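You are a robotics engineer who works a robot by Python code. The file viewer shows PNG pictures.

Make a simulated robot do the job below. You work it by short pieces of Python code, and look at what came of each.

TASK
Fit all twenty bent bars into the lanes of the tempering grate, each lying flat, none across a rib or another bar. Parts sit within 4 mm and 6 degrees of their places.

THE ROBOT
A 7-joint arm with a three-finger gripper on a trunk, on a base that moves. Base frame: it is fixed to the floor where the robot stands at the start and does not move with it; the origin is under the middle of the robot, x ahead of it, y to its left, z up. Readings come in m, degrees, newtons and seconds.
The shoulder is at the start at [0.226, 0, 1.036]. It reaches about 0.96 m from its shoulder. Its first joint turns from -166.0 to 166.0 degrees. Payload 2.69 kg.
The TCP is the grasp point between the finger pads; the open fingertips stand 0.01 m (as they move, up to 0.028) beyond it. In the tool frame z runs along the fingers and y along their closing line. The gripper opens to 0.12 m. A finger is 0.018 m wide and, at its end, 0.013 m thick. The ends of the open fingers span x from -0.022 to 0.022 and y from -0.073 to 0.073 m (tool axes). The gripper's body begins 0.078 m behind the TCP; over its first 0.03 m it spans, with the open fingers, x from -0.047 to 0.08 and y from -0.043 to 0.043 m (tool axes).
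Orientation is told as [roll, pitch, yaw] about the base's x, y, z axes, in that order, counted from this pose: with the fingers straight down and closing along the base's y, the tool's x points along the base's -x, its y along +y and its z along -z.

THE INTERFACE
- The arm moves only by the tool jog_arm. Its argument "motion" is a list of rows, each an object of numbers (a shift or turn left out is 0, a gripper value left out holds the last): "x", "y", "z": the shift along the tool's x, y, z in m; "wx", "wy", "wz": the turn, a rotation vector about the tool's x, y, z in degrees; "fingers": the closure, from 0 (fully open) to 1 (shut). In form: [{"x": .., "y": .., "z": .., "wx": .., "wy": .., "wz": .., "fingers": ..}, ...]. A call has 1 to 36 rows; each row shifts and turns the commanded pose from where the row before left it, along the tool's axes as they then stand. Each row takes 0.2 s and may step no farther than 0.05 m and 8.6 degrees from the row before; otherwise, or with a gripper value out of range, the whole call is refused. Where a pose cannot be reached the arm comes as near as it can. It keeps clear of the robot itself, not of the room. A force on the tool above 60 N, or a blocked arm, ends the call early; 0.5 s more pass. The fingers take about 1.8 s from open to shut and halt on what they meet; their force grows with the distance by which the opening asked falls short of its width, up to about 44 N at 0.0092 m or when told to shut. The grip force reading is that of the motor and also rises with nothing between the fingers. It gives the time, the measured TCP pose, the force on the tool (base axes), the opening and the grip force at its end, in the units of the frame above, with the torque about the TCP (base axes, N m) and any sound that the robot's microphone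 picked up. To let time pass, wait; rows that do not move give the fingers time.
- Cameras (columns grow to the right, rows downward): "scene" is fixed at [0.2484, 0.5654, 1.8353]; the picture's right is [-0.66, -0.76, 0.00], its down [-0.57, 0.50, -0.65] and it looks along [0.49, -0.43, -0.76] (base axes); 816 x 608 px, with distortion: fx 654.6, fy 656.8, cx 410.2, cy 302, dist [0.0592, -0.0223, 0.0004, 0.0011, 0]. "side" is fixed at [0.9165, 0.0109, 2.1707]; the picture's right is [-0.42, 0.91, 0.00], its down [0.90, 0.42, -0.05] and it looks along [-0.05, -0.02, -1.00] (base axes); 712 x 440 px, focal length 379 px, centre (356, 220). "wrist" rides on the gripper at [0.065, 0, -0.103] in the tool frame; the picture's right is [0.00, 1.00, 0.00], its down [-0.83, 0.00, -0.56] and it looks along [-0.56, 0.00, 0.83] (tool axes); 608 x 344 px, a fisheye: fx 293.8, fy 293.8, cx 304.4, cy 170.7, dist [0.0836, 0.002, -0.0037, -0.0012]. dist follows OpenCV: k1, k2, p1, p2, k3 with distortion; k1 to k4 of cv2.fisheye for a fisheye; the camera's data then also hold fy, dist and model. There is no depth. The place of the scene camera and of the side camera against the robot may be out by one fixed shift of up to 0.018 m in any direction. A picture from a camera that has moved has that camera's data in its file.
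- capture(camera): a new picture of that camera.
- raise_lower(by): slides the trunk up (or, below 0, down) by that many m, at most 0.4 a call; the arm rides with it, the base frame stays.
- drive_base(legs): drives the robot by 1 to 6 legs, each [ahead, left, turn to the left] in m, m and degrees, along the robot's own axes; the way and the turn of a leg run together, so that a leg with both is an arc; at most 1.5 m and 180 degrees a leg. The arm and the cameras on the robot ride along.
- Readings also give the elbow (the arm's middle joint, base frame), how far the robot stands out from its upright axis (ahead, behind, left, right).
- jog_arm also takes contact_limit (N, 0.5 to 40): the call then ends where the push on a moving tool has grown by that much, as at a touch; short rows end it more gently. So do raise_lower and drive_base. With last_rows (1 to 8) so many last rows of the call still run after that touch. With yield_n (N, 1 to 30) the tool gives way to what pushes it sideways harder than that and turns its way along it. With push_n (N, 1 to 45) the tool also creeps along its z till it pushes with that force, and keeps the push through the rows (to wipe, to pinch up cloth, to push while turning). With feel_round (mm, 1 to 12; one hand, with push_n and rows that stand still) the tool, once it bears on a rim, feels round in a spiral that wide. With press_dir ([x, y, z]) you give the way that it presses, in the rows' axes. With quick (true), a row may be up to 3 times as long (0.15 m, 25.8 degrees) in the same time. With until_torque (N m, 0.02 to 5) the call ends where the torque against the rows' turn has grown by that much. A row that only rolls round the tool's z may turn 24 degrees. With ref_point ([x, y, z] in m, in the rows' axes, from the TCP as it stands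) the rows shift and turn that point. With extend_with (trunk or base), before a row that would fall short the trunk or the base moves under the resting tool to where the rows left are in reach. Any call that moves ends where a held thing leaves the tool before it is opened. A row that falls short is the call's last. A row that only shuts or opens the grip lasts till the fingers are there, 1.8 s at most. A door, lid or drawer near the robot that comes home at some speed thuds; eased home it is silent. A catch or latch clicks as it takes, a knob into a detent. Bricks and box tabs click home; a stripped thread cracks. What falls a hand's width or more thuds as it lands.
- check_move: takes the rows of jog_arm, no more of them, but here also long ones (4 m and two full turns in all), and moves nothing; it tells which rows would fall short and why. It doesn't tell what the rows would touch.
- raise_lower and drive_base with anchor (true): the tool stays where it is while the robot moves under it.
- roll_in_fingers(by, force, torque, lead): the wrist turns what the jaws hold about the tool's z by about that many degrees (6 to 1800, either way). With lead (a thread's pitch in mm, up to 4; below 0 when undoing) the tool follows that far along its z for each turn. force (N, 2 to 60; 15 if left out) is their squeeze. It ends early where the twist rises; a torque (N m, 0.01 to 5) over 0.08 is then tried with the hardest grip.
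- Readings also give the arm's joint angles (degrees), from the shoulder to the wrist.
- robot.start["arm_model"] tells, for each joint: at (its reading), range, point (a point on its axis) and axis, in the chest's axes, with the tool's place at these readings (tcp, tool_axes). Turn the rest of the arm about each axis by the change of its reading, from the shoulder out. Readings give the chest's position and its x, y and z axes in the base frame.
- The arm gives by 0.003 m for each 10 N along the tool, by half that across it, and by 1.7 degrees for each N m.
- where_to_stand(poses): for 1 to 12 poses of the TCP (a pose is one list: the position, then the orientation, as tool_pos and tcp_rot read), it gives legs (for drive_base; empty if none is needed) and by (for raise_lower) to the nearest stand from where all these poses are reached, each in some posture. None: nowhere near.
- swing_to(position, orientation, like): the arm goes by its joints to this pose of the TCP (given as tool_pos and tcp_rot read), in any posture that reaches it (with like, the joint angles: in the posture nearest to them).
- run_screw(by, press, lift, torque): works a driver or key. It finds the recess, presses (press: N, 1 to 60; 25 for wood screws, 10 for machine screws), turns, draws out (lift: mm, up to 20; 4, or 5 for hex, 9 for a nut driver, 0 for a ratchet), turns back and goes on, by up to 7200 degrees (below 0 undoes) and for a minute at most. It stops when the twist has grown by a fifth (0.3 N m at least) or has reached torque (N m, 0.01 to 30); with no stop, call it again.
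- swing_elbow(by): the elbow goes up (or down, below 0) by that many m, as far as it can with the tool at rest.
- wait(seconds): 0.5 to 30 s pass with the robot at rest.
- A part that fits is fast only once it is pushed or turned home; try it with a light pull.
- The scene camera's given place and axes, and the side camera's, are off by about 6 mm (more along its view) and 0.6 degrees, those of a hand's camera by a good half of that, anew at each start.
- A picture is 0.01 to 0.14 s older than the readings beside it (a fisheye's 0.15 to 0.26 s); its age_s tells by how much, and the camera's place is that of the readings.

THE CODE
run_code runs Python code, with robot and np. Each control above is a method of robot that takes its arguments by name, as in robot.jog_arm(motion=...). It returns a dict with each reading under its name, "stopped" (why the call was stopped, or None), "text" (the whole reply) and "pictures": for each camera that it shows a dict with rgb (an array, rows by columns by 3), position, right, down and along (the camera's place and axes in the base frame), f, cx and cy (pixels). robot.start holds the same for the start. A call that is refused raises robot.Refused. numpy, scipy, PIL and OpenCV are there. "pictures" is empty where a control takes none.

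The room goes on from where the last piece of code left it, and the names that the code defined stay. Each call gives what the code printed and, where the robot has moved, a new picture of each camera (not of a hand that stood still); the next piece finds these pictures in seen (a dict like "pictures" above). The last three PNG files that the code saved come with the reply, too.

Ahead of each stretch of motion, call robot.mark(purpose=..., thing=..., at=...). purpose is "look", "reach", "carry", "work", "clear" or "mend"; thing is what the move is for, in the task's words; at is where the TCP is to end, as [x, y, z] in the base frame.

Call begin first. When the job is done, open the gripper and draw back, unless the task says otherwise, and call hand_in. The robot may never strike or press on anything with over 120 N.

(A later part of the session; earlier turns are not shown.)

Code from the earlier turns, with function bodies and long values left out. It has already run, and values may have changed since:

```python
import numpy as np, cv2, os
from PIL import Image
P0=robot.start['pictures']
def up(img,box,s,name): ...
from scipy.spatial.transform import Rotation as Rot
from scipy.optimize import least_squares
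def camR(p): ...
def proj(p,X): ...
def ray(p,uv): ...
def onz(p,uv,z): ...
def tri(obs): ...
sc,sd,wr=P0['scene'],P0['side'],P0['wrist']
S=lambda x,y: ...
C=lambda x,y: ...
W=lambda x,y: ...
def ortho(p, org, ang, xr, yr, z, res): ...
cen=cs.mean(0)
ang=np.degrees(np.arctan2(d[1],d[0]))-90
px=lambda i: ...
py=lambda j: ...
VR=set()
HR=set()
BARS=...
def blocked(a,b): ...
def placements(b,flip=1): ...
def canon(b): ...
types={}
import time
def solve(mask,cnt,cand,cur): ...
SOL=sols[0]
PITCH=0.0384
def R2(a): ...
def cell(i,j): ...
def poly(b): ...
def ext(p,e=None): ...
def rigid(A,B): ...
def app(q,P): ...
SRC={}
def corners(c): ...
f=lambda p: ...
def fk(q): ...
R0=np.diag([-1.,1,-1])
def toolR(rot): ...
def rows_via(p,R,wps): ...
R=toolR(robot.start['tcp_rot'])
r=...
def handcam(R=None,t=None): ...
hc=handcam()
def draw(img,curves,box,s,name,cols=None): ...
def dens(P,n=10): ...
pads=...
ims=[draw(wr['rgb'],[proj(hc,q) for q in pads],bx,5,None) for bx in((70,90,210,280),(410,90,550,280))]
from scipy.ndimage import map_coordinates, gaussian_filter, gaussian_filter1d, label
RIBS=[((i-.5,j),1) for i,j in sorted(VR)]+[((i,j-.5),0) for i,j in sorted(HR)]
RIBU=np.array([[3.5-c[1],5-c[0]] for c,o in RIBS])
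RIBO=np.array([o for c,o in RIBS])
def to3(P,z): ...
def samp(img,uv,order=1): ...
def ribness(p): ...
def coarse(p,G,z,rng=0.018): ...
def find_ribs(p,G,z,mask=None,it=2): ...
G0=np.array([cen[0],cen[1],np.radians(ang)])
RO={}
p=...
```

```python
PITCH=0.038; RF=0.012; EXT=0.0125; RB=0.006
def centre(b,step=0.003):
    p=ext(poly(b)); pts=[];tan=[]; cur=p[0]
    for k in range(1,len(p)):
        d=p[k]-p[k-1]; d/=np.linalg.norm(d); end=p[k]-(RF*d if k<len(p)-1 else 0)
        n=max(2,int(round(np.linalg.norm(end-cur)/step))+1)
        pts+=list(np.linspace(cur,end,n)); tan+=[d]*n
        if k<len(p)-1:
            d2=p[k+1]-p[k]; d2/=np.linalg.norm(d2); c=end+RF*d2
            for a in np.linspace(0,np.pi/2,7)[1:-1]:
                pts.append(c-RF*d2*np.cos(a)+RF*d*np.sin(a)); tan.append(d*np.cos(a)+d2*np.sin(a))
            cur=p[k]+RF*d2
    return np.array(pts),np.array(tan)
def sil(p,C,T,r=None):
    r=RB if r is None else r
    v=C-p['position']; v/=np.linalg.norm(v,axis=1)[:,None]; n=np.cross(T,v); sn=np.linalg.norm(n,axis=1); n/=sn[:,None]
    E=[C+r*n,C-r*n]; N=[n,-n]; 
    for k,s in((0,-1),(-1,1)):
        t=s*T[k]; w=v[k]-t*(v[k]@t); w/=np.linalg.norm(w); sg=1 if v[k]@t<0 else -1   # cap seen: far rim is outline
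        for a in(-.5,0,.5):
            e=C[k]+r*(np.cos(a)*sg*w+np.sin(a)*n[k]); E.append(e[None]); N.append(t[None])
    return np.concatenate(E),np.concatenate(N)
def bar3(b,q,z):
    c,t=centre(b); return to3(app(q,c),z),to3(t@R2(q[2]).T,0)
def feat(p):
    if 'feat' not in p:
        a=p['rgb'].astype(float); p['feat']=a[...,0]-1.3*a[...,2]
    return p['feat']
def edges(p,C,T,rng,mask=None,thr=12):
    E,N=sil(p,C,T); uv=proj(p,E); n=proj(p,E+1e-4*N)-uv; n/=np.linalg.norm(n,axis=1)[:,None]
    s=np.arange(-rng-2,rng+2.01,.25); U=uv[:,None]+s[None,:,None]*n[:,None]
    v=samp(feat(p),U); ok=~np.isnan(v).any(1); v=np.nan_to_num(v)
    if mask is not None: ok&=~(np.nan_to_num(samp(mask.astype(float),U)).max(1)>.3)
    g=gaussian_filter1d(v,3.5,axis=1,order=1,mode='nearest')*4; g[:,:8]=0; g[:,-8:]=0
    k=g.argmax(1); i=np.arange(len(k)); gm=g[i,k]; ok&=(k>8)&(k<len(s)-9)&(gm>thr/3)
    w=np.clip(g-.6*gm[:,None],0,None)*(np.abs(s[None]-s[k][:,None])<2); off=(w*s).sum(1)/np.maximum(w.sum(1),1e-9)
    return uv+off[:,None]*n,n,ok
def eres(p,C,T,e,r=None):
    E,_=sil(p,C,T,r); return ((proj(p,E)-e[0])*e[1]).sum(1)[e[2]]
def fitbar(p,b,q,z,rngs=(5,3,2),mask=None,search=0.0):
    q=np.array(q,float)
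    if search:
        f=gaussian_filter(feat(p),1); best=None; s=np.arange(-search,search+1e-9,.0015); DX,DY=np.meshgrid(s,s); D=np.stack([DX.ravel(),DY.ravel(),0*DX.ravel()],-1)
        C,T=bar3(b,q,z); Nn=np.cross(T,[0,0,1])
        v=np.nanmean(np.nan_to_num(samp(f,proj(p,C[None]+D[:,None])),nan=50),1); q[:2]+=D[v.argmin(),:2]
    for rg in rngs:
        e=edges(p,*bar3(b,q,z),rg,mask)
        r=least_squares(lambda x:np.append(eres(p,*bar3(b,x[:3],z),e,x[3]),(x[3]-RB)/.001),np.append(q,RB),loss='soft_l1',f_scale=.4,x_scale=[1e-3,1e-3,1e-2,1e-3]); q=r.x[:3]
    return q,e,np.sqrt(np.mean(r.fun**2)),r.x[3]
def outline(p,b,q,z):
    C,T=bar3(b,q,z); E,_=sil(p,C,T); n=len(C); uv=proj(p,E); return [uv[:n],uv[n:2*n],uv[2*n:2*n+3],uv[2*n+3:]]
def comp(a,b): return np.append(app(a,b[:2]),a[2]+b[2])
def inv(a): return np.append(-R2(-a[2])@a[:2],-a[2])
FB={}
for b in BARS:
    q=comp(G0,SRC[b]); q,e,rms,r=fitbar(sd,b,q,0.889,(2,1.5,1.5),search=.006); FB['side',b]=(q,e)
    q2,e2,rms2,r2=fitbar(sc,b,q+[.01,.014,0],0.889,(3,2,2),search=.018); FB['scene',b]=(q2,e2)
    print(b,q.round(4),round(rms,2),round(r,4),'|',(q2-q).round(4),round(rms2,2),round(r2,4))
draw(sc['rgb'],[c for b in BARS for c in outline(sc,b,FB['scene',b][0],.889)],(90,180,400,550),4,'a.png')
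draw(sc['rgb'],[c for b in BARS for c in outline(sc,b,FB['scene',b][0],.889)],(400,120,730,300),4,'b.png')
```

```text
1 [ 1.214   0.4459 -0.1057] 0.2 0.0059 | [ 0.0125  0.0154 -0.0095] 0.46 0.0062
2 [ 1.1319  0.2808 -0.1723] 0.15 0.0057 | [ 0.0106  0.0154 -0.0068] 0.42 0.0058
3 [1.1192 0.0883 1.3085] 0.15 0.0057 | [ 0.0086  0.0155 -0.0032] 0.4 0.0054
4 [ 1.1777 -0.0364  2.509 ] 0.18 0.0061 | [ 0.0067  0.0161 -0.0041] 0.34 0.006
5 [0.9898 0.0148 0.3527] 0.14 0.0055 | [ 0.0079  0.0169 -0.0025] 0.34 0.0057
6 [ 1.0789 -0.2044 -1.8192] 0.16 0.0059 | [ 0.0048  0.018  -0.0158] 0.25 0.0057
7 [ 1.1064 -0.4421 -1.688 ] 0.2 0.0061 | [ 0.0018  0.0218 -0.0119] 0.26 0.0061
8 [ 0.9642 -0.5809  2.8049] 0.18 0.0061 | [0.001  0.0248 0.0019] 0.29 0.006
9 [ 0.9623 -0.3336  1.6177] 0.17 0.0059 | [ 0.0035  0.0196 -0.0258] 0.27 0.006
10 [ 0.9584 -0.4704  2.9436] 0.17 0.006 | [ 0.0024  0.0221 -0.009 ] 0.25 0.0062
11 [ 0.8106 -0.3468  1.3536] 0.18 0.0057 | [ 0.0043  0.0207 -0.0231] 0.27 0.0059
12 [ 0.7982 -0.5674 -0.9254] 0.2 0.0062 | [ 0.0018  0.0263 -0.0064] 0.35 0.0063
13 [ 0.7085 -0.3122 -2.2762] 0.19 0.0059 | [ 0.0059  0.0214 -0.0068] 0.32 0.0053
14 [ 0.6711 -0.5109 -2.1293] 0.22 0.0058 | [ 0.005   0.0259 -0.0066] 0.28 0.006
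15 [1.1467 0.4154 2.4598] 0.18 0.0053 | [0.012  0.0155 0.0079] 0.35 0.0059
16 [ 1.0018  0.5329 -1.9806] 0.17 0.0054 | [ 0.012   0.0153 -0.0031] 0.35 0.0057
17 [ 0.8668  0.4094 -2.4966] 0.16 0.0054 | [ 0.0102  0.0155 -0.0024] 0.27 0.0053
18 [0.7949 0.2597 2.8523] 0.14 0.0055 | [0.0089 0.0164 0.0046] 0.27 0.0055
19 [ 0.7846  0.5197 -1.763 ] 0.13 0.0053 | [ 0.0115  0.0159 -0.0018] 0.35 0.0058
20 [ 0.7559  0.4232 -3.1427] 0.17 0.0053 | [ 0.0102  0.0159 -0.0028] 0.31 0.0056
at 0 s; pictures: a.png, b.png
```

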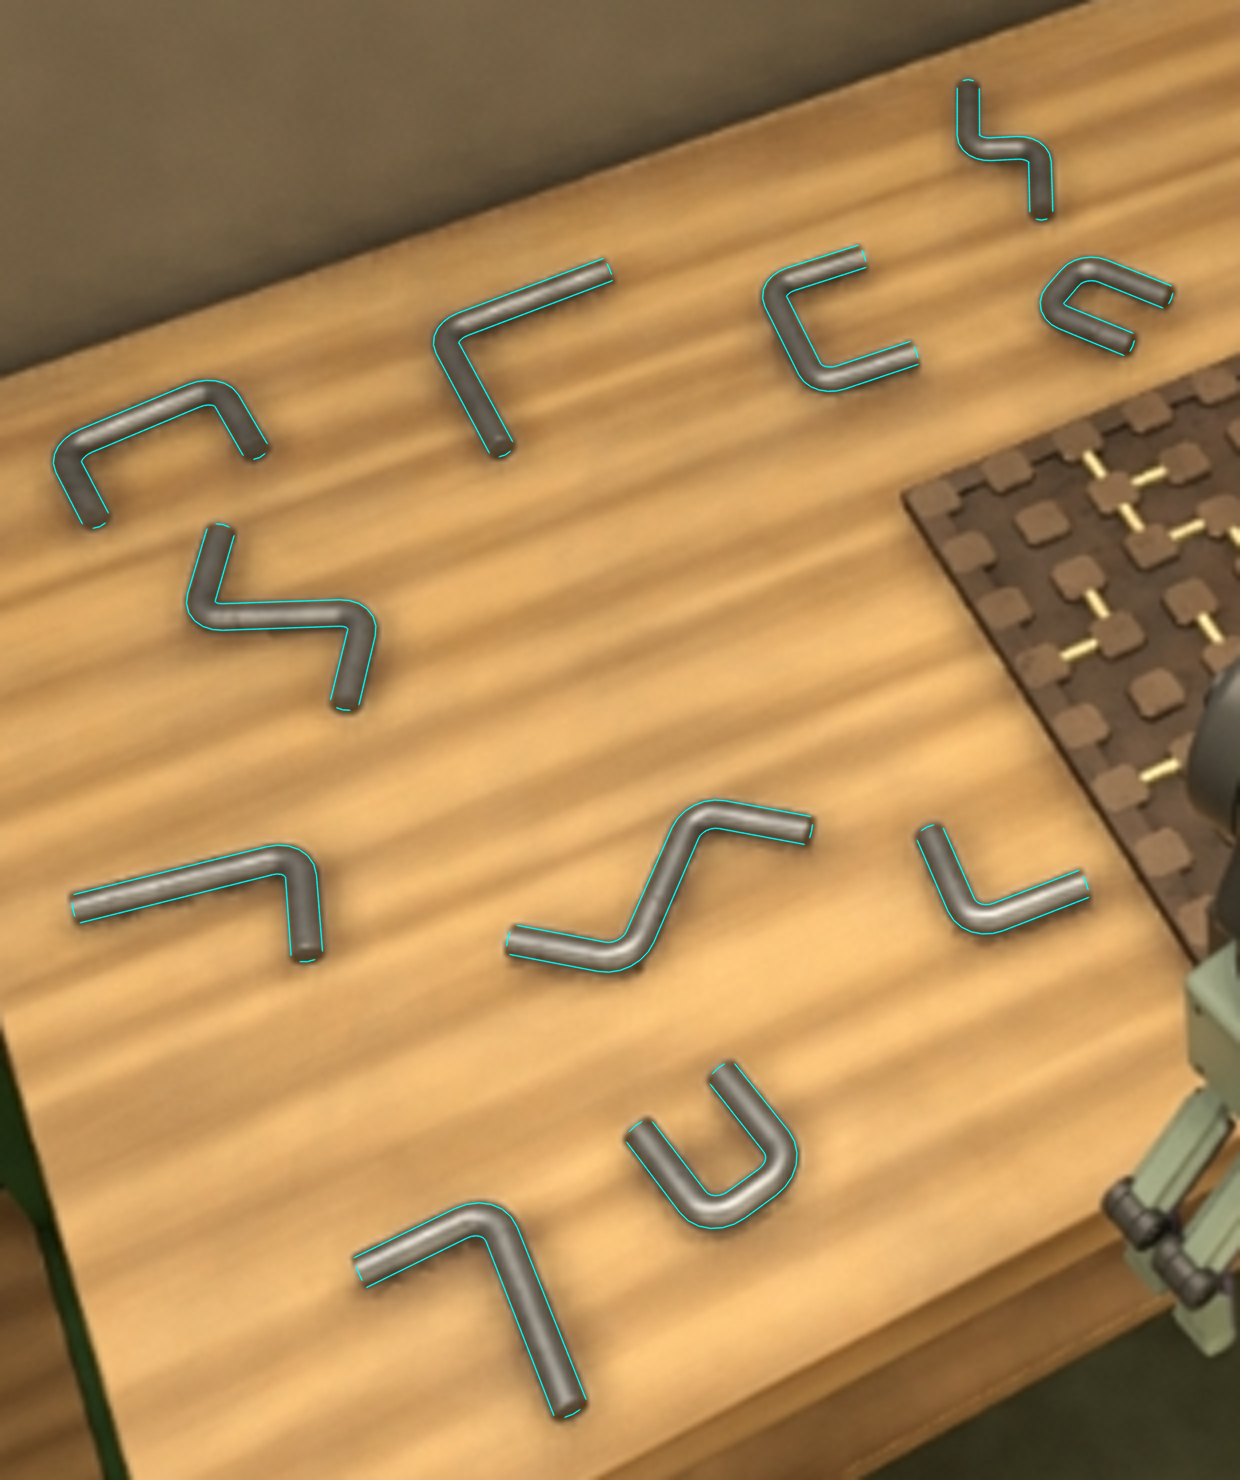

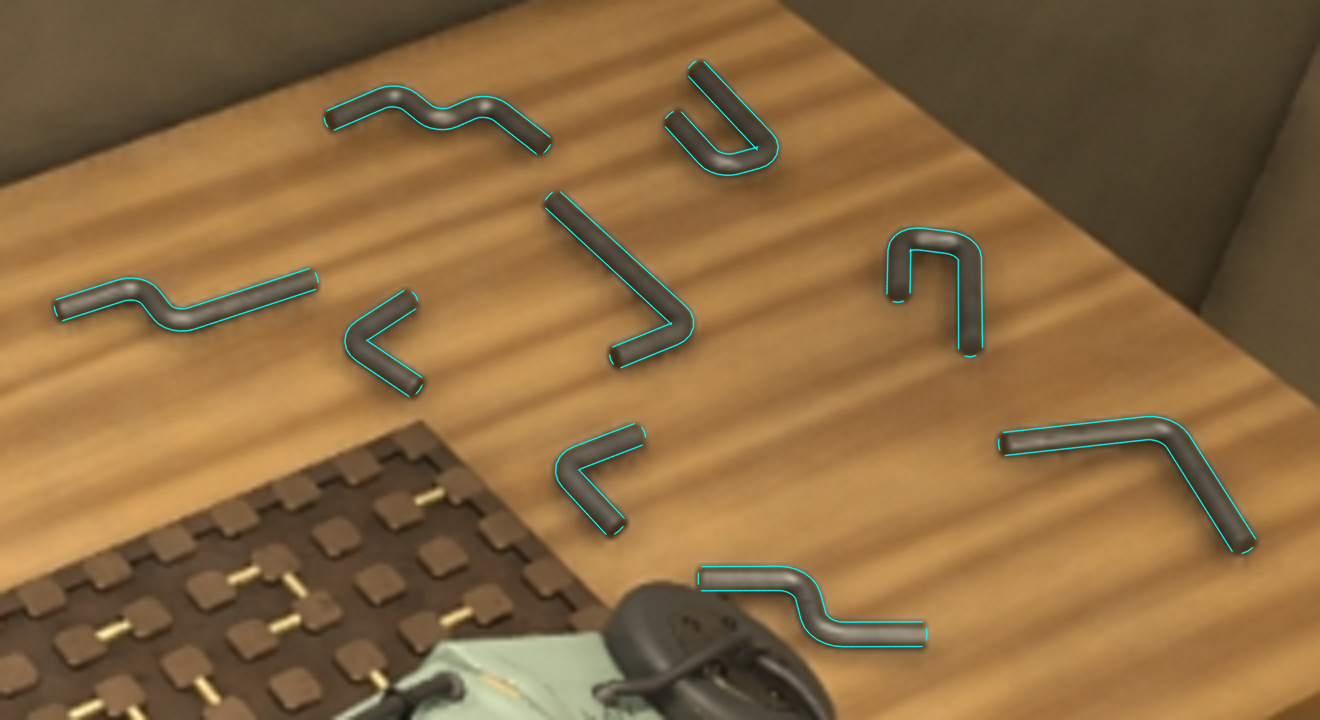

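```python
def withpose(p,R,t):
    q=dict(p); q['right'],q['down'],q['along']=R; q['position']=np.array(t); return q
def perturb(p,x): return withpose(p,camR(p)@Rot.from_rotvec(x[3:6]).as_matrix().T,p['position']+x[:3])
HC0=withpose(wr,np.array([[0,1,0],[-.832,0,-.5548],[-.5548,0,.832]]),[.065,0,-.103]); HC0.pop('feat',None)
HE=np.zeros(6)
def wcam(pic,pos,rot,he=None,d=None):
    h=perturb(HC0,HE if he is None else he); Rt=toolR(rot); pos=np.array(pos,float)
    if d is not None: Rt=Rot.from_rotvec(d[3:]).as_matrix()@Rt; pos=pos+d[:3]
    feat(pic); return withpose(pic,camR(h)@Rt.T,pos+Rt@h['position'])
V0=dict(pic=wr,pos=robot.start['tool_pos'],rot=robot.start['tcp_rot'])
w0=wcam(wr,V0['pos'],V0['rot'])
g=coarse(w0,G0,0.894,0.03); V0['ribs']=find_ribs(w0,g,0.894); print(g,len(V0['ribs']))
V0['bars']={}
for b in(17,18,20):
    q,e,rms,r=fitbar(w0,b,FB['side',b][0]+[.007,.008,0],0.89,(4,3,2),search=.015); V0['bars'][b]=e; print(b,q,rms,r)
VIEWS=[V0]
BL=list(BARS)
def BA(x0,views,verbose=True):
    def unpack(x): return x[0:6],x[6:12],x[12:18],x[18:21],x[21],x[22],x[23],x[24:84].reshape(20,3),x[84:].reshape(-1,6)
    def ribres(p,o,G,z,pit):
        ks=list(o)
        if not ks: return np.zeros(0)
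        return (proj(p,to3(app(G,RIBU[ks]*pit),z))-np.array([o[k] for k in ks])).ravel()
    CT={b:centre(b) for b in BL}
    def b3(b,q,z,pit): c,t=CT[b]; return to3(app(q,c*pit/PITCH),z),to3(t@R2(q[2]).T,0)
    def res(x,parts=False):
        a,s,he,G,zr,zb,pit,Q,D=unpack(x); pa=perturb(sc,a); ps=perturb(sd,s)
        out={'pri':np.concatenate([a[:3]/.009,a[3:]/.008,s[:3]/.009,s[3:]/.008,he[:3]/.0025,he[3:]/.005,[(pit-.038)/.0004,(zr-zb-.003)/.003],(D/[.0005,.0005,.0005,.002,.002,.002]).ravel()])}
        out['sc_r']=ribres(pa,RO['scene'],G,zr,pit)/.25; out['sd_r']=ribres(ps,RO['side'],G,zr,pit)/.2
        B3={b:b3(b,Q[i],zb,pit) for i,b in enumerate(BL)}
        out['sc_b']=np.concatenate([eres(pa,*B3[b],FB['scene',b][1]) for b in BL])/1.5
        out['sd_b']=np.concatenate([eres(ps,*B3[b],FB['side',b][1]) for b in BL])/1.0
        for k,v in enumerate(views):
            w=wcam(v['pic'],v['pos'],v['rot'],he,D[k]); out[f'w{k}_r']=ribres(w,v.get('ribs',{}),G,zr,pit)/.4
            if v.get('bars'): out[f'w{k}_b']=np.concatenate([eres(w,*B3[b],e) for b,e in v['bars'].items()])/3
        return out if parts else np.concatenate(list(out.values()))
    x0=np.concatenate([x0,np.zeros(84+6*len(views)-len(x0))])
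    r=least_squares(res,x0,loss='soft_l1',f_scale=2,x_scale=1e-3,max_nfev=15)
    a,s,he,G,zr,zb,pit,Q,D=unpack(r.x); sg=np.sqrt(np.diag(np.linalg.inv(r.jac.T@r.jac)))
    if verbose:
        np.set_printoptions(precision=4,suppress=True,linewidth=160)
        print('scene',a,'side',s); print('he',he,sg[12:18]); print('G',G,sg[18:21],'zr,zb,pit',r.x[21:24],sg[21:24]); print(D)
        print({k:round(float(np.sqrt(np.mean(v**2))),2) for k,v in res(r.x,True).items() if len(v)})
    return r.x
x0=np.concatenate([np.zeros(18),G0+[.005,.008,0],[.894,.89,.038],np.concatenate([FB['side',b][0]+[.005,.008,0] for b in BL])])
t0=time.time(); XB=BA(x0,VIEWS); print(time.time()-t0)
```

```text
[ 0.77597892 -0.01382493 -0.18714257] 29
17 [ 0.87341438  0.4276267  -2.48613719] 0.34559735575462347 0.006513573835768888
18 [0.80181745 0.27858265 2.86643562] 0.34672834766858596 0.006281987691380907
20 [ 0.76240685  0.44244445 -3.1386504 ] 0.32311010121158945 0.0063363432689592224
scene [-0.004   0.0024  0.0025 -0.009   0.0022  0.0015] side [ 0.0004  0.0087  0.0051  0.0003 -0.0039 -0.0016]
he [ 0.001  -0.0081  0.0014 -0.0006 -0.0005  0.0016] [0.0024 0.0048 0.0025 0.0021 0.0023 0.0038]
G [ 0.7733 -0.0217 -0.1895] [0.003  0.0051 0.0039] zr,zb,pit [0.8936 0.89   0.0381] [0.003  0.003  0.0002]
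[[-0.     -0.0002 -0.0001  0.0004 -0.0002 -0.0001]]
{'pri': 0.75, 'sc_r': 0.43, 'sd_r': 0.47, 'sc_b': 0.25, 'sd_b': 0.21, 'w0_r': 0.41, 'w0_b': 0.18}
23.127970933914185
at 0 s; pictures: none, as the robot has not moved
```

```python
G=XB[18:21]+[0,.005,0]; QB={b:XB[24+3*i:27+3*i]+[0,.005,0] for i,b in enumerate(BL)}
SLOT=[corners(p[1]) for p in SOL]
TG={b:[] for b in BARS}
for si,p_ in enumerate(SOL):
    for b in types[p_[0]]:
        for c in (SLOT[si],SLOT[si][::-1]):
            q,e=rigid(poly(b),c)
            if e<1e-6: TG[b].append((si,q))
SLOTC={}
for b in BARS:
    for si,q in TG[b]: SLOTC[si]=app(q,centre(b,.001)[0])
def rectdist(P,f0,f1,l0,l1):
    return np.hypot(np.maximum(0,np.maximum(f0-P[:,0],P[:,0]-f1)),np.maximum(0,np.maximum(l0-P[:,1],P[:,1]-l1)))
def disc(b):   # outline points of the bar in its frame
    c,t=centre(b,.001); n=t@R2(np.pi/2).T
    return np.concatenate([c+RB*n,c-RB*n]+[c[k]+np.linspace(-RB,RB,7)[:,None]*n[k] for k in(0,-1)])
OUT={b:disc(b) for b in BARS}; SLOTO={si:app(q,OUT[b]) for b in BARS for si,q in TG[b]}
def clear(P,h0,h1): return min(rectdist(P,-.022,.022,h0,h1+.013).min(),rectdist(P,-.009,.009,-h1-.013,-h0).min())
GR={}
for b in BARS:
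    p=ext(poly(b)); com=centre(b,.0005)[0]; 
    L=np.linalg.norm(np.diff(p,axis=0),axis=1); com=((p[1:]+p[:-1])/2*L[:,None]).sum(0)/L.sum(); GR[b]=[]
    if b in(5,20,8,12):
        d=(p[0]-p[1])/L[0]; g=(p[1]+p[2])/2+d*.030
        for fl in(0,1): GR[b].append(dict(g=np.append(g,np.arctan2(d[1],d[0])+fl*np.pi),w=.050,off=np.linalg.norm(g-com),seg=-1))
        continue
    for k in range(len(L)):
        d=(p[k+1]-p[k])/L[k]; a0=RF if k>0 else 0; a1=L[k]-(RF if k<len(L)-1 else 0)
        for fl in(0,1):
            for s in np.arange(.0145,L[k],.002) if k==0 else np.arange(.014,L[k],.002):
                ov=min(min(s-.004,a1)-max(s-.022,a0),min(s+.022,a1)-max(s+.004,a0))
                if ov<.0135: continue
                g=np.append(p[k]+s*d,np.arctan2(d[1],d[0])+fl*np.pi); P=app(inv(g),OUT[b]); P=P[np.abs(P[:,1])>RB+.0008]
                if clear(P,RB,.016)<.004: continue
                GR[b].append(dict(g=g,w=.012,off=np.linalg.norm(g[:2]-com),seg=k))
    m=min(x['off'] for x in GR[b]); GR[b]=[x for x in GR[b] if x['off']<m+.008]
OPT=[]
for b in BARS:
    for gi,x in enumerate(GR[b]):
        pick=comp(QB[b],x['g']); cp=min(clear(app(inv(pick),app(QB[o],OUT[o])),0,x['w']/2+.01) for o in BARS if o!=b)
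        for si,q in TG[b]:
            h=comp(q,x['g']); cl={o:clear(app(inv(h),SLOTO[o]),0,x['w']/2+.004) for o in SLOTO if o!=si}
            OPT.append(dict(b=b,si=si,tq=q,pick=pick,place=comp(G,h),cp=cp,tight=[o for o in cl if cl[o]<.005],**x))
    o=[x for x in OPT if x['b']==b]; print(b,len(GR[b]),round(min(x['off'] for x in GR[b]),3),'pickclear',round(min(x['cp'] for x in o),3),'free',sum(not x['tight'] for x in o),len(o),{(x['si'],t) for x in o for t in x['tight']})
p=np.array(robot.start['tool_pos']); R=toolR(robot.start['tcp_rot'])
for rr in(.3,.4,.5,.6):
    r=robot.check_move(motion=rows_via(p,R,[((0.226+rr*np.cos(a),rr*np.sin(a),.92),0) for a in np.radians([30,0,-20,-30,-40,-50,-60,-70,-80])])); print(rr,r['text'][:110])
```

```text
1 12 0.014 pickclear 0.059 free 0 24 {(7, 6), (14, 16)}
2 26 0.023 pickclear 0.066 free 50 52 {(17, 10)}
3 12 0.014 pickclear 0.063 free 0 24 {(7, 6), (14, 16)}
4 4 0.036 pickclear 0.036 free 4 8 {(18, 3)}
5 2 0.012 pickclear 0.043 free 3 4 {(1, 9)}
6 9 0.021 pickclear 0.029 free 9 9 set()
7 4 0.048 pickclear 0.047 free 4 4 set()
8 2 0.004 pickclear 0.05 free 0 2 {(5, 11), (5, 12)}
9 4 0.021 pickclear 0.015 free 4 12 {(9, 0), (2, 10), (9, 15), (16, 14), (16, 11)}
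10 26 0.007 pickclear 0.075 free 26 26 set()
11 4 0.021 pickclear 0.033 free 4 12 {(9, 0), (2, 10), (9, 15), (16, 14), (16, 11)}
12 2 0.004 pickclear 0.077 free 2 2 set()
13 4 0.036 pickclear 0.031 free 4 8 {(10, 9)}
14 26 0.023 pickclear 0.046 free 50 52 {(17, 10)}
15 11 0.0 pickclear 0.071 free 22 44 {(0, 1)}
16 11 0.009 pickclear 0.054 free 0 11 {(3, 4)}
17 11 0.0 pickclear 0.054 free 22 44 {(0, 1)}
18 4 0.021 pickclear 0.026 free 4 12 {(9, 0), (2, 10), (9, 15), (16, 14), (16, 11)}
19 11 0.009 pickclear 0.027 free 11 11 set()
20 2 0.012 pickclear 0.027 free 3 4 {(1, 9)}
0.3 would fall short: row 7, 8, 9 (row 7: the arm would meet the robot's body; short by 0.027 m and 0.0 degrees; a
0.4 would fall short: row 8, 9 (row 8: the arm would meet the robot's body; short by 0.044 m and 0.0 degrees; anot
0.5 would fall short: row 9 (row 9: the arm would meet the robot's body; short by 0.066 m and 0.0 degrees; another
0.6 every row is in reach
at 0 s; pictures: scene, wrist, side
```

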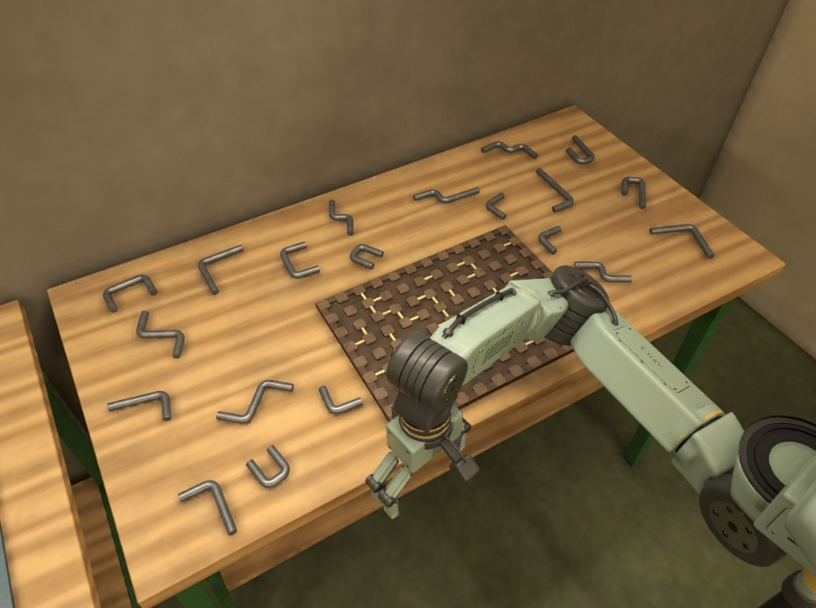

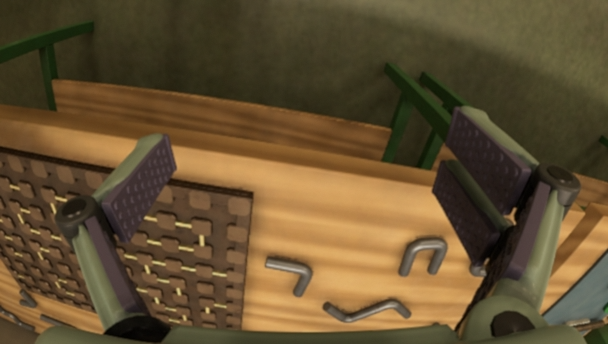

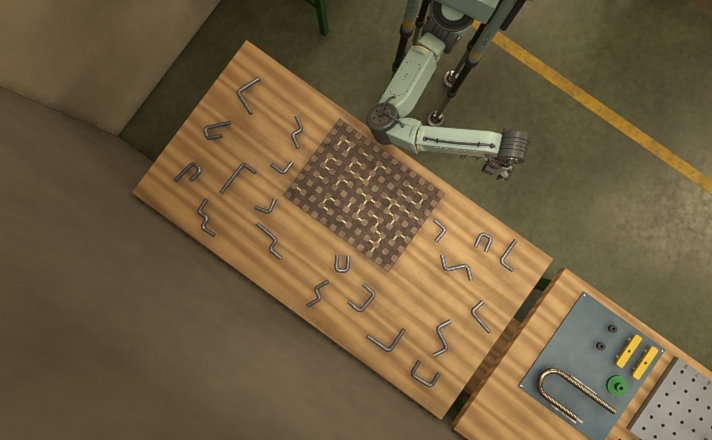

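```python
import math, random
def wrap(a): return (a+np.pi)%(2*np.pi)-np.pi
def stand(u,v,h=0): return np.append(app(G,[u,v]),G[2]+np.radians(h))   # shoulder pose in the world
def yawfor(st,q,rmax=.678):
    dx,dy=q[0]-st[0],q[1]-st[1]; r=math.hypot(dx,dy); az=wrap(math.atan2(dy,dx)-st[2])
    if r<.285 or r>rmax or az>1.6 or az<-math.radians(42+(r-.3)*90): return None
    dl=math.acos(min(1,r/.72)); a=az+st[2]; lo=a+dl-math.radians(163); hi=a+math.radians(163)
    y=lo+(q[2]-lo)%(2*np.pi)
    return y if y<hi else None
def feas(st):
    o={}
    for x in OPT:
        a=yawfor(st,x['pick']); c=yawfor(st,x['place'])
        if a is not None and c is not None and abs(a-c)<3.3: o.setdefault(x['b'],[]).append((x,a,c))
    return o
S0=np.array([.226,0,0.])
print('S0',{b:sorted({x[0]['si'] for x in v}) for b,v in feas(S0).items()})
for u,v in[(-.38,.25),(-.38,.2),(-.36,.3),(-.27,.40),(-.27,.36),(-.27,.3),(-.27,.44),(-.27,-.2),(-.27,-.26),(-.27,-.32)]:
    print(u,v,{b:sorted({x[0]['si'] for x in vv}) for b,vv in feas(stand(u,v)).items()})
```

```text
S0 {11: [2, 9, 16], 13: [10], 14: [15, 17], 18: [2, 9, 16], 20: [1, 4]}
-0.38 0.25 {3: [7, 14], 5: [1, 4], 13: [10], 15: [0, 19], 16: [3], 17: [0, 19], 18: [9, 16], 19: [8], 20: [1]}
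-0.38 0.2 {3: [7, 14], 5: [1, 4], 11: [9, 16], 13: [10], 16: [3], 17: [0, 19], 18: [9, 16], 20: [1]}
-0.36 0.3 {3: [7, 14], 5: [4], 15: [0, 19], 16: [3], 17: [0, 19], 18: [9, 16]}
-0.27 0.4 {1: [14], 2: [15, 17], 3: [14], 5: [4], 15: [19], 16: [3], 17: [19]}
-0.27 0.36 {2: [17], 3: [14], 5: [4], 15: [19], 16: [3], 17: [19]}
-0.27 0.3 {2: [17], 3: [14], 5: [4], 11: [16], 13: [10], 15: [19], 16: [3], 17: [19]}
-0.27 0.44 {1: [14], 2: [15, 17], 3: [14], 5: [4], 16: [3]}
-0.27 -0.2 {4: [18], 5: [4], 6: [11], 8: [5], 9: [16], 10: [13], 11: [16], 14: [15, 17], 17: [19], 18: [16], 20: [4]}
-0.27 -0.26 {5: [4], 6: [11], 8: [5], 9: [16], 10: [13], 11: [16], 14: [15, 17], 18: [16]}
-0.27 -0.32 {5: [4], 6: [11], 8: [5], 9: [9, 16], 10: [13], 11: [9, 16], 14: [15, 17], 18: [9, 16]}
at 0 s; pictures: none, as the robot has not moved
```

```python
OB={b:[x for x in OPT if x['b']==b] for b in BARS}
for x in OPT: x['pk']=tuple(map(float,x['pick'])); x['pl']=tuple(map(float,x['place']))
MINOFF={b:min(x['off'] for x in OB[b]) for b in BARS}
TP=2*math.pi
def ypen(st,q):
    dx,dy=q[0]-st[0],q[1]-st[1]; r=math.hypot(dx,dy); a=math.atan2(dy,dx); az=a-st[2]
    pen=max(0,.29-r)*1500+max(0,r-.675)*1500+max(0,az-1.5)*100+max(0,-math.radians(42+(r-.3)*90)-az)*100
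    dl=.9*math.acos(min(1,r/.72)); lo=a+dl-2.85; hi=a+2.85; mid=(lo+hi)/2
    y=mid+(q[2]-mid+math.pi)%TP-math.pi
    return y,pen+100*max(0,y-hi,lo-y)
def leg(p,y,q,z): 
    d=math.hypot(p[0]-q[0],p[1]-q[1])/.05; t=abs(y-z)/.15; return max(d,t)+.3*min(d,t)
def total(seq,sts,show=False):
    W=[tuple(S0)]+[tuple(stand(*s)) for s in sts]; cur=0; p=(.55,.284); y=0; c=0; done=set()
    for k,x in seq:
        if k!=cur:
            a,b_=W[cur],W[k]; c+=math.hypot(a[0]-b_[0],a[1]-b_[1])/.04+5; p=(p[0]+b_[0]-a[0],p[1]+b_[1]-a[1]); y+=b_[2]-a[2]; cur=k
        y1,p1=ypen(W[k],x['pk']); y2,p2=ypen(W[k],x['pl'])
        pt=12*sum(t in done for t in x['tight'])+(200 if x['si'] in done else 0); done.add(x['si'])
        c+=leg(p,y,x['pk'],y1)+leg(x['pk'],y1,x['pl'],y2)+p1+p2+pt+(x['off']-MINOFF[x['b']])*400
        if show: print(k,'bar',x['b'],'slot',x['si'],'seg',x['seg'],'off %.3f'%x['off'],'yaw',round(math.degrees(y1)),round(math.degrees(y2)),'r %.2f %.2f'%(math.hypot(x['pk'][0]-W[k][0],x['pk'][1]-W[k][1]),math.hypot(x['pl'][0]-W[k][0],x['pl'][1]-W[k][1])),'pen %.1f %.1f %d'%(p1,p2,pt))
        p=x['pl']; y=y2
    return c
def anneal(seq,sts,T0,secs,fixs=(),nfix=0):
    c=total(seq,sts); best=(c,seq,sts); t0=time.time()
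    while True:
        f=(time.time()-t0)/secs
        if f>1: break
        T=T0*(.03)**f; s2=list(seq); t2=[list(s) for s in sts]; r=random.random(); i=random.randrange(nfix,len(s2))
        if r<.2:
            k=random.randrange(len(t2))
            if k+1 in fixs: continue
            t2[k][0]=min(-.268,t2[k][0]+random.gauss(0,.01)); t2[k][1]+=random.gauss(0,.015)
        elif r<.45: s2[i]=(s2[i][0],random.choice([o for o in OB[s2[i][1]['b']] if o['si']==s2[i][1]['si']]))
        elif r<.65:
            b=s2[i][1]['b']; o=random.choice(OB[b]); old=s2[i][1]['si']
            js=[j for j in range(len(s2)) if s2[j][1]['si']==o['si'] and j!=i]
            if js:
                j=js[0]
                if j<nfix: continue
                s2[j]=(s2[j][0],random.choice([z for z in OB[s2[j][1]['b']] if z['si']==old]))
            s2[i]=(s2[i][0],o)
        else:
            k,x=s2.pop(i)
            if random.random()<.4: k=random.randrange(s2[nfix-1][0] if nfix else 0,len(t2)+1)
            if random.random()<.4: x=random.choice([o for o in OB[x['b']] if o['si']==x['si']])
            s2.insert(random.randrange(nfix,len(s2)+1),(k,x)); s2.sort(key=lambda z:z[0])
        c2=total(s2,t2)
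        if c2<c or random.random()<math.exp((c-c2)/T):
            seq,sts,c=s2,t2,c2
            if c<best[0]: best=(c,seq,sts)
    return best
init=[(0,18,2),(0,13,10),(0,11,9),(0,20,1),(1,19,8),(1,17,0),(1,3,7),(1,16,3),(1,5,4),(1,15,19),(1,4,18),(2,1,14),(2,2,15),(3,14,17),(3,8,5),(3,7,12),(3,6,11),(3,12,6),(3,9,16),(3,10,13)]
seq=[(k,[o for o in OB[b] if o['si']==s][0]) for k,b,s in init]
res=[anneal(seq,[[-.38,.25],[-.27,.42],[-.27,-.33]],10,16) for _ in range(3)]
print([r[0] for r in res]); c,SEQ,STS=min(res,key=lambda r:r[0]); print(np.round(STS,3)); total(SEQ,STS,True)
```

```text
[np.float64(605.7342063381697), np.float64(533.5563743108052), np.float64(544.0605402715785)]
[[-0.382  0.25 ]
 [-0.268  0.38 ]
 [-0.268 -0.256]]
0 bar 18 slot 2 seg 0 off 0.021 yaw -17 79 r 0.63 0.41 pen 0.0 0.0 0
0 bar 13 slot 10 seg 2 off 0.036 yaw 50 -11 r 0.53 0.46 pen 0.0 0.0 0
0 bar 11 slot 9 seg 1 off 0.021 yaw -13 -11 r 0.64 0.49 pen 0.0 0.0 0
1 bar 17 slot 0 seg 1 off 0.000 yaw -53 -11 r 0.43 0.41 pen 0.0 0.0 0
1 bar 20 slot 1 seg -1 off 0.012 yaw 0 79 r 0.33 0.43 pen 0.0 0.0 0
1 bar 16 slot 3 seg 0 off 0.012 yaw 67 -101 r 0.59 0.38 pen 0.0 0.0 0
1 bar 15 slot 19 seg 1 off 0.000 yaw -129 -11 r 0.67 0.62 pen 0.0 0.0 0
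1 bar 5 slot 4 seg -1 off 0.012 yaw 20 -11 r 0.63 0.43 pen 0.0 0.0 0
1 bar 3 slot 7 seg 1 off 0.014 yaw -15 -11 r 0.67 0.29 pen 0.0 0.0 0
1 bar 19 slot 8 seg 1 off 0.012 yaw -11 -101 r 0.37 0.31 pen 0.0 0.0 0
2 bar 2 slot 15 seg 1 off 0.023 yaw -100 -101 r 0.65 0.48 pen 0.0 1.0 0
2 bar 1 slot 14 seg 1 off 0.015 yaw -96 79 r 0.67 0.50 pen 0.0 0.0 0
3 bar 14 slot 17 seg 0 off 0.026 yaw 58 -11 r 0.37 0.33 pen 0.0 0.0 0
3 bar 8 slot 5 seg -1 off 0.004 yaw -19 169 r 0.61 0.57 pen 0.0 0.0 0
3 bar 4 slot 18 seg 2 off 0.037 yaw 144 169 r 0.68 0.37 pen 0.0 0.0 0
3 bar 12 slot 6 seg -1 off 0.004 yaw 127 79 r 0.48 0.41 pen 18.7 0.0 0
3 bar 9 slot 16 seg 1 off 0.021 yaw 3 -11 r 0.48 0.40 pen 0.0 0.0 0
3 bar 10 slot 13 seg 0 off 0.007 yaw -11 79 r 0.49 0.44 pen 0.0 0.0 0
3 bar 6 slot 11 seg 2 off 0.021 yaw 76 -101 r 0.57 0.52 pen 0.0 9.6 0
3 bar 7 slot 12 seg 0 off 0.048 yaw -97 -101 r 0.69 0.51 pen 15.3 20.5 0
at 0 s; pictures: none, as the robot has not moved
```

```python
def mkopts():
    global OPT,OB,MINOFF
    for b in BARS:
        if b in(5,20,8,12): continue
        p=ext(poly(b)); L=np.linalg.norm(np.diff(p,axis=0),axis=1); com=((p[1:]+p[:-1])/2*L[:,None]).sum(0)/L.sum(); GR[b]=[]
        for k in range(len(L)):
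            d=(p[k+1]-p[k])/L[k]; a0=RF if k>0 else 0; a1=L[k]-(RF if k<len(L)-1 else 0)
            for fl in(0,1):
                c=[]
                for s in np.arange(.014,L[k],.0005):
                    ov=min(min(s-.004,a1)-max(s-.022,a0),min(s+.022,a1)-max(s+.004,a0))
                    if ov<.011: continue
                    g=np.append(p[k]+s*d,np.arctan2(d[1],d[0])+fl*np.pi); P=app(inv(g),OUT[b]); P=P[np.abs(P[:,1])>RB+.0008]
                    cl=clear(P,RB,.016)
                    if cl<.0035: continue
                    off=np.linalg.norm(g[:2]-com)
                    c.append((off+1.2*max(0,.015-ov)+.8*max(0,.006-cl),dict(g=g,w=.012,off=off+.5*max(0,.015-ov),seg=k,ov=ov,cl=cl)))
                if c: GR[b].append(min(c,key=lambda z:z[0])[1])
        m=min(x['off'] for x in GR[b]); GR[b]=[x for x in GR[b] if x['off']<m+.012]
    OPT=[]
    for b in BARS:
        for x in GR[b]:
            for si,q in TG[b]:
                h=comp(q,x['g']); cl={o:clear(app(inv(h),SLOTO[o]),0,x['w']/2+.004) for o in SLOTO if o!=si}
                o=dict(b=b,si=si,tq=q,pick=comp(QB[b],x['g']),place=comp(G,h),tight=[o for o in cl if cl[o]<.005],**x)
                o['pk']=tuple(map(float,o['pick'])); o['pl']=tuple(map(float,o['place'])); OPT.append(o)
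    OB={b:[x for x in OPT if x['b']==b] for b in BARS}; MINOFF={b:min(x['off'] for x in OB[b]) for b in BARS}
mkopts()
def ypen(st,q):
    dx,dy=q[0]-st[0],q[1]-st[1]; r=math.hypot(dx,dy); a=math.atan2(dy,dx); az=a-st[2]
    pen=max(0,.29-r)*1500+max(0,r-.675)*1500+max(0,az-1.5)*100+max(0,-math.radians(42+(r-.3)*90)-az)*100
    dl=math.acos(min(1,r/.72)); lo=a+dl-2.8; hi=a+.6*dl+2.8; mid=(lo+hi)/2
    y=mid+(q[2]-mid+math.pi)%TP-math.pi
    return y,pen+100*max(0,y-hi,lo-y)
seq=[(k,random.choice([o for o in OB[x['b']] if o['si']==x['si']])) for k,x in SEQ]
res=[anneal(seq,[[-.38,.25],[-.27,.40],[-.27,-.28]],8,14) for _ in range(4)]
print([r[0] for r in res]); c,SEQ,STS=min(res,key=lambda r:r[0]); print(np.round(STS,3)); total(SEQ,STS,True)
```

```text
[np.float64(496.05518451735804), np.float64(484.09279906787276), np.float64(481.99231533012085), np.float64(486.6402963176503)]
[[-0.386  0.253]
 [-0.271  0.385]
 [-0.276 -0.156]]
0 bar 18 slot 2 seg 0 off 0.022 yaw -17 79 r 0.63 0.41 pen 0.0 0.0 0
0 bar 13 slot 10 seg 0 off 0.041 yaw 50 -11 r 0.57 0.53 pen 0.0 0.0 0
0 bar 11 slot 9 seg 1 off 0.022 yaw -13 -11 r 0.64 0.49 pen 0.0 0.0 0
1 bar 15 slot 19 seg 1 off 0.000 yaw 51 -11 r 0.67 0.63 pen 0.0 0.0 0
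1 bar 3 slot 7 seg 1 off 0.014 yaw -15 -11 r 0.67 0.30 pen 0.0 0.0 0
1 bar 19 slot 8 seg 1 off 0.013 yaw -11 -101 r 0.36 0.31 pen 0.0 0.0 0
1 bar 17 slot 0 seg 1 off 0.000 yaw -53 -11 r 0.43 0.41 pen 0.0 0.0 0
1 bar 20 slot 1 seg -1 off 0.012 yaw 0 79 r 0.33 0.43 pen 0.0 0.0 0
2 bar 16 slot 3 seg 0 off 0.013 yaw 67 -101 r 0.42 0.34 pen 0.0 0.0 0
2 bar 1 slot 14 seg 1 off 0.014 yaw -96 79 r 0.68 0.51 pen 0.3 0.0 0
2 bar 2 slot 15 seg 1 off 0.027 yaw 80 79 r 0.65 0.49 pen 0.0 0.0 0
3 bar 14 slot 17 seg 0 off 0.027 yaw 58 -11 r 0.45 0.33 pen 0.0 0.0 0
3 bar 8 slot 5 seg -1 off 0.004 yaw -19 169 r 0.67 0.50 pen 0.0 0.0 0
3 bar 4 slot 18 seg 2 off 0.036 yaw 144 169 r 0.64 0.30 pen 0.0 0.0 0
3 bar 12 slot 6 seg -1 off 0.004 yaw 127 79 r 0.55 0.33 pen 0.0 0.0 0
3 bar 9 slot 16 seg 1 off 0.022 yaw 3 -11 r 0.49 0.36 pen 0.0 0.0 0
3 bar 10 slot 13 seg 0 off 0.007 yaw -11 79 r 0.53 0.42 pen 0.0 0.0 0
3 bar 7 slot 12 seg 3 off 0.053 yaw -7 -11 r 0.67 0.36 pen 0.0 0.0 0
3 bar 5 slot 4 seg -1 off 0.012 yaw 20 -11 r 0.55 0.42 pen 0.0 0.0 0
3 bar 6 slot 11 seg 2 off 0.025 yaw -104 79 r 0.57 0.47 pen 0.0 0.0 0
at 0 s; pictures: none, as the robot has not moved
```

```python
LAST=robot.start; CMD=np.array([0.5501,0.2835,0.9997,0.0]); LOG=[]
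def smooth(W,rad=.03):
    W=[np.array(w,float) for w in W]; out=[W[0]]
    for k in range(1,len(W)-1):
        a,b,c=W[k-1],W[k],W[k+1]; la=np.linalg.norm((a-b)[:3]); lc=np.linalg.norm((c-b)[:3])
        A=b+(a-b)*min(.6 if k==1 else .5,rad/max(la,1e-6)); Cc=b+(c-b)*min(.6 if k==len(W)-2 else .5,rad/max(lc,1e-6))
        out+=[(1-t)**2*A+2*t*(1-t)*b+t*t*Cc for t in np.linspace(0,1,9)]
    return np.array(out+[W[-1]])
def sample(P,v=.047,w=8.3,ramp=(.35,.7),rend=(.6,.25)):
    d=np.diff(P,axis=0); L=np.maximum(np.linalg.norm(d[:,:3],axis=1)/v,np.abs(np.degrees(d[:,3]))/w); s=np.append(0,np.cumsum(L)); T=s[-1]
    n=max(0,int(np.ceil(T-sum(ramp)-sum(rend)))); st=np.array(list(ramp)+[1]*n+list(rend)); u=np.cumsum(st)/st.sum()*T
    return np.stack([np.interp(u,s,P[:,k]) for k in range(4)],1)
def torows(Q,start,fing=None):
    rows=[]; p=np.array(start,float)
    for k,q in enumerate(Q):
        R=toolR([0,0,np.degrees(p[3])]); d=R.T@(q[:3]-p[:3])
        r=dict(x=float(d[0]),y=float(d[1]),z=float(d[2]),wz=float(-np.degrees(q[3]-p[3])))
        if fing is not None and fing[k] is not None: r['fingers']=float(fing[k])
        rows.append(r); p=q
    return rows
def show(r):
    print('t',r['time_s'],'stop',r['stopped'],'pos',r['tool_pos'],'rot',r['tcp_rot'],'F',r['force'],'op',r['opening'],r['gripper_force'],'q',r['joint angles'],'elb z',r['elbow'][2],'tr',r['trunk travel left (down, up)'][1])
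def run(Q,fing=None,quiet=False,**kw):
    global CMD,LAST
    r=robot.jog_arm(motion=torows(Q,CMD,fing),**kw); CMD=np.array(Q[-1],float); LAST=r; LOG.append((CMD.copy(),r))
    if not quiet: show(r); print('   meas-cmd mm',((np.array(r['tool_pos'])-CMD[:3])*1e3).round(1),round(np.degrees(wrap(np.radians(r['tcp_rot'][2])-CMD[3])),2))
    return r
def shot(r=None):
    r=LAST if r is None else r
    c=robot.capture(camera='wrist'); pic=c['pictures']['wrist']
    return dict(pic=pic,pos=r['tool_pos'],rot=r['tcp_rot'],op=r['opening'])
k,X=SEQ[0]; pk=X['pick']; y1=wrap(pk[2]); print(pk,X['g'],X['ov'],X['cl'])
Q=sample(smooth([CMD,[pk[0],pk[1],.962,y1]]))
robot.mark(purpose='reach',thing='bent bar (small L)',at=[float(pk[0]),float(pk[1]),.914])
r=run(Q,[.73]*len(Q)); print(r['text']); V1=shot()
up(V1['pic']['rgb'],(0,0,608,344),2.6,'a.png')
```

```text
[0.7934 0.2768 5.9947] [0.007  0.     3.1416] 0.015000000000000003 0.01280384757729337
t 2.1 stop None pos [0.7913, 0.2772, 0.9611] rot [-0.1, 0.1, -16.4] F [-0.4, 0.5, 0.0] op 0.0323 0.0 q [6.1, 102.0, -82.5, 62.9, 97.4, -102.2, 74.8] elb z 1.1179 tr 0.0
   meas-cmd mm [-2.1  0.4 -0.9] 0.13
time_s: 2.1
tool_pos: [0.7913, 0.2772, 0.9611]
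tcp_rot: [-0.1, 0.1, -16.4]
force: [-0.4, 0.5, 0.0]
torque: [-0.01, -0.01, 0.0]
opening: 0.0323
gripper_force: 0.0
joint angles: [6.1, 102.0, -82.5, 62.9, 97.4, -102.2, 74.8]
elbow: [0.5793, -0.0046, 1.1179]
joints allow a turn about the tool's z of: [100.0, -240.0]
trunk travel left (down, up): [-0.613, 0.0]
robot x, y, heading: [-0.0013, -0.0026, -0.2]
stands out: [0.843, 0.306, 0.328, 0.306]
chest position: [0.1262, 0.0012, 1.0386]
chest axes: [[1.0, 0.0, 0.0001], [0.0, 1.0, 0.0001], [-0.0001, -0.0001, 1.0]]
at 2 s; pictures: scene, wrist, side, a.png
```

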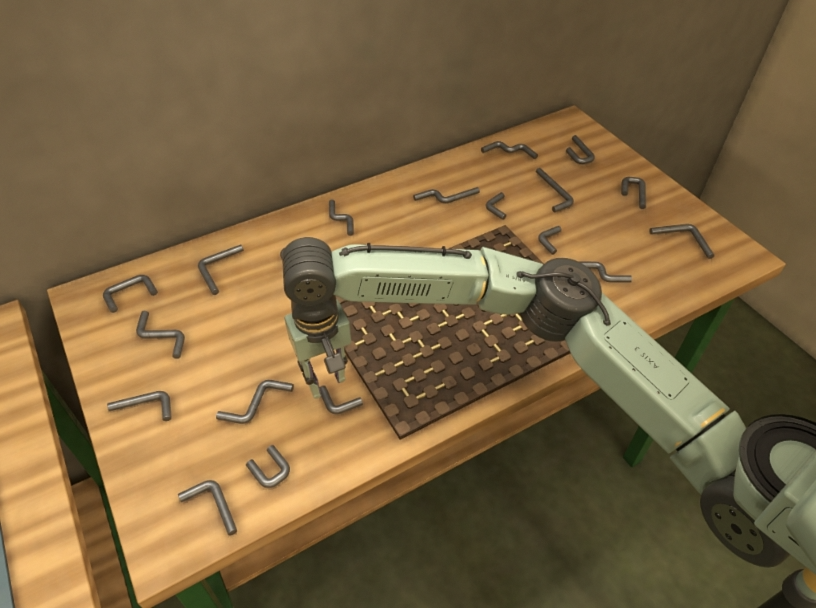

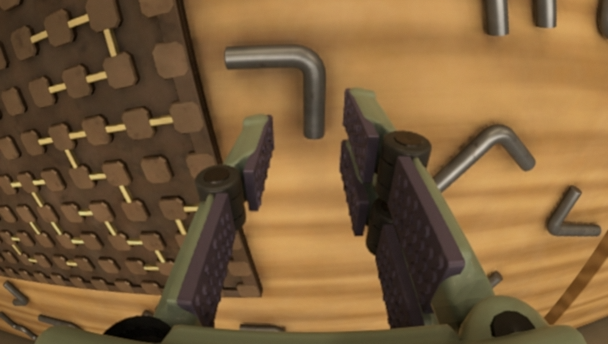

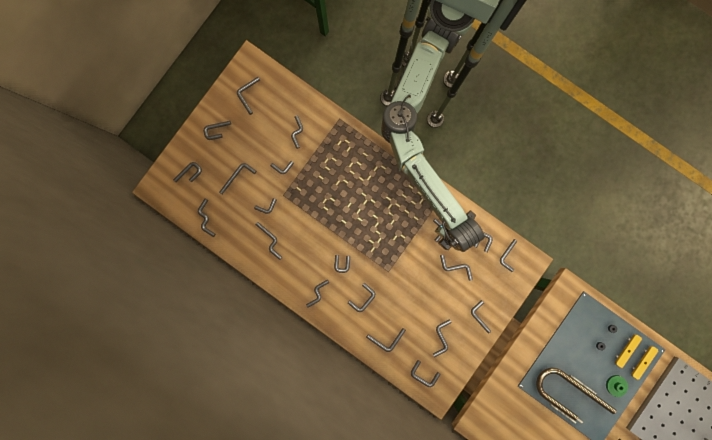

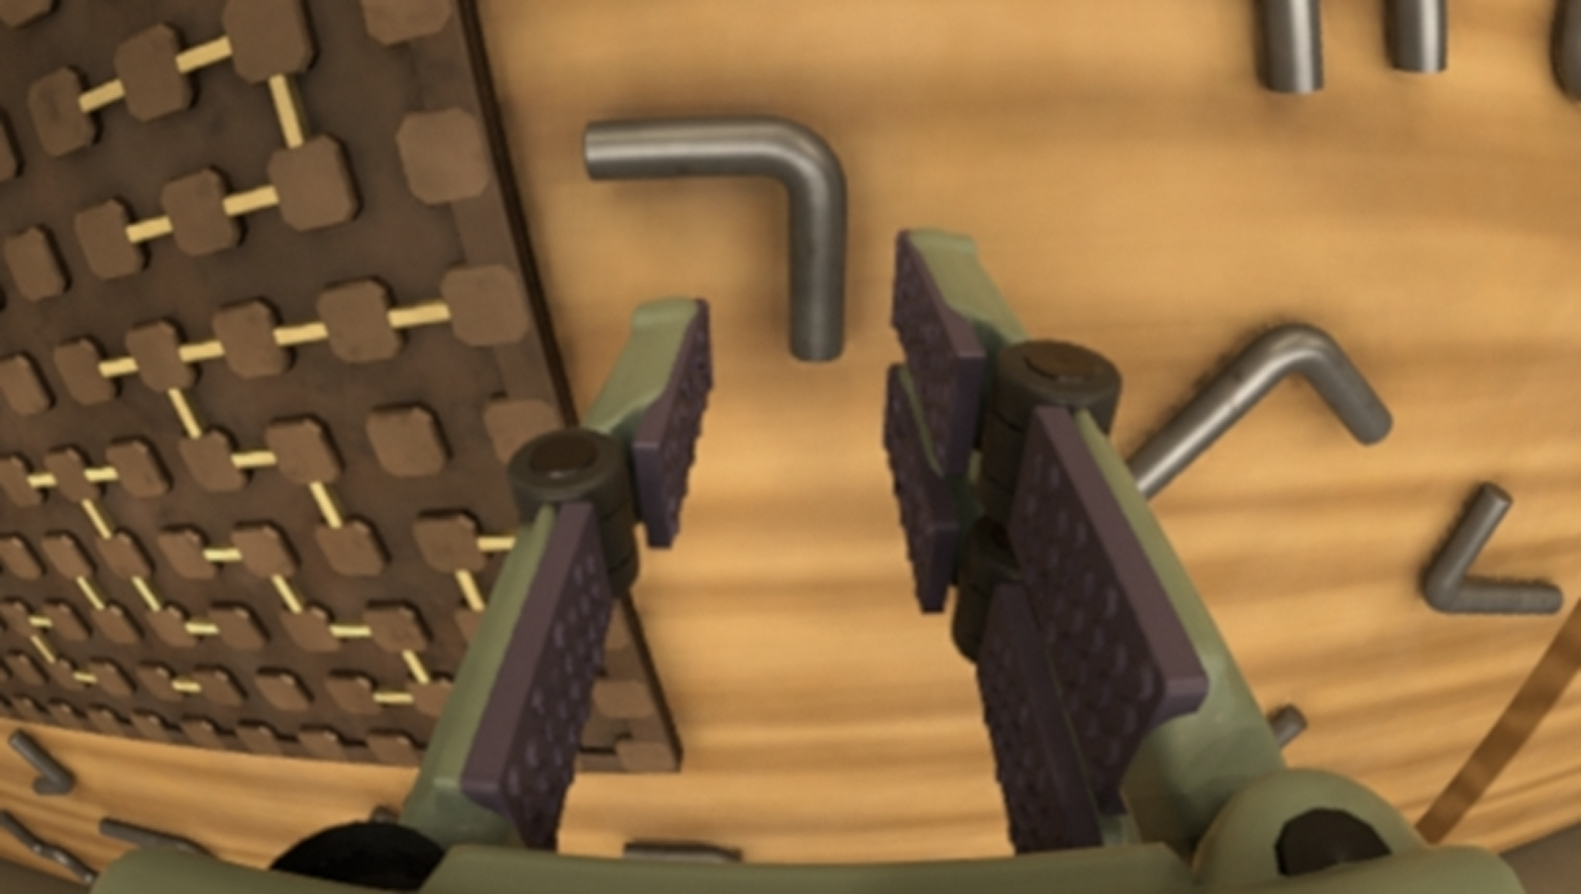

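```python
print(LAST['pictures']['wrist']['position'],V1['pic']['position'],V1['pic']['age_s'])
draw(V1['pic']['rgb'],[],(230,75,390,195),9,'a.png')
draw(V1['pic']['rgb'],[],(60,0,240,150),8,'b.png')
w1=wcam(V1['pic'],V1['pos'],V1['rot'])
V1['ribs']=find_ribs(w1,coarse(w1,G,.8936,.01),.8936); print(len(V1['ribs']))
q,e,rms,rr=fitbar(w1,18,QB[18],.89,(6,3,2),search=.006); print(q,QB[18],rms,rr); V1['bars']={18:e}
draw(V1['pic']['rgb'],outline(w1,18,q,.89),(210,30,340,150),8,'c.png')
```

```text
Traceback (most recent call last):
  File "code17", line 2, in <module>
    print(LAST['pictures']['wrist']['position'],V1['pic']['position'],V1['pic']['age_s'])
          ~~~~~~~~~~~~~~~~^^^^^^^^^
KeyError: 'wrist'
at 2 s; pictures: none, as the robot has not moved
```

```python
print(V1['pic']['position'],V1['pic']['age_s'],seen['wrist']['position'])
Rt=toolR(V1['rot']); print(Rt.T@(V1['pic']['position']-np.array(V1['pos'])), camR(V1['pic'])@Rt)
draw(V1['pic']['rgb'],[],(230,75,390,195),9,'a.png')
draw(V1['pic']['rgb'],[],(60,0,240,150),8,'b.png')
w1=wcam(V1['pic'],V1['pos'],V1['rot'])
V1['ribs']=find_ribs(w1,coarse(w1,G,.8936,.01),.8936); print(len(V1['ribs']))
q,e,rms,rr=fitbar(w1,18,QB[18],.89,(6,3,2),search=.006); print(q,QB[18],rms,rr); V1['bars']={18:e}
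draw(V1['pic']['rgb'],outline(w1,18,q,.89),(210,30,340,150),8,'c.png')
```

```text
[0.7311 0.2948 1.0644] 0.175 [0.7311 0.2948 1.0644]
[ 0.0629 -0.0003 -0.1032] [[ 0.005   1.      0.0012]
 [-0.8306  0.0048 -0.5569]
 [-0.5569  0.0018  0.8306]]
28
[0.801  0.2804 2.8591] [0.8001 0.2748 2.8531] 0.17023348701004887 0.00646548009201861
at 2 s; pictures: a.png, b.png, c.png
```

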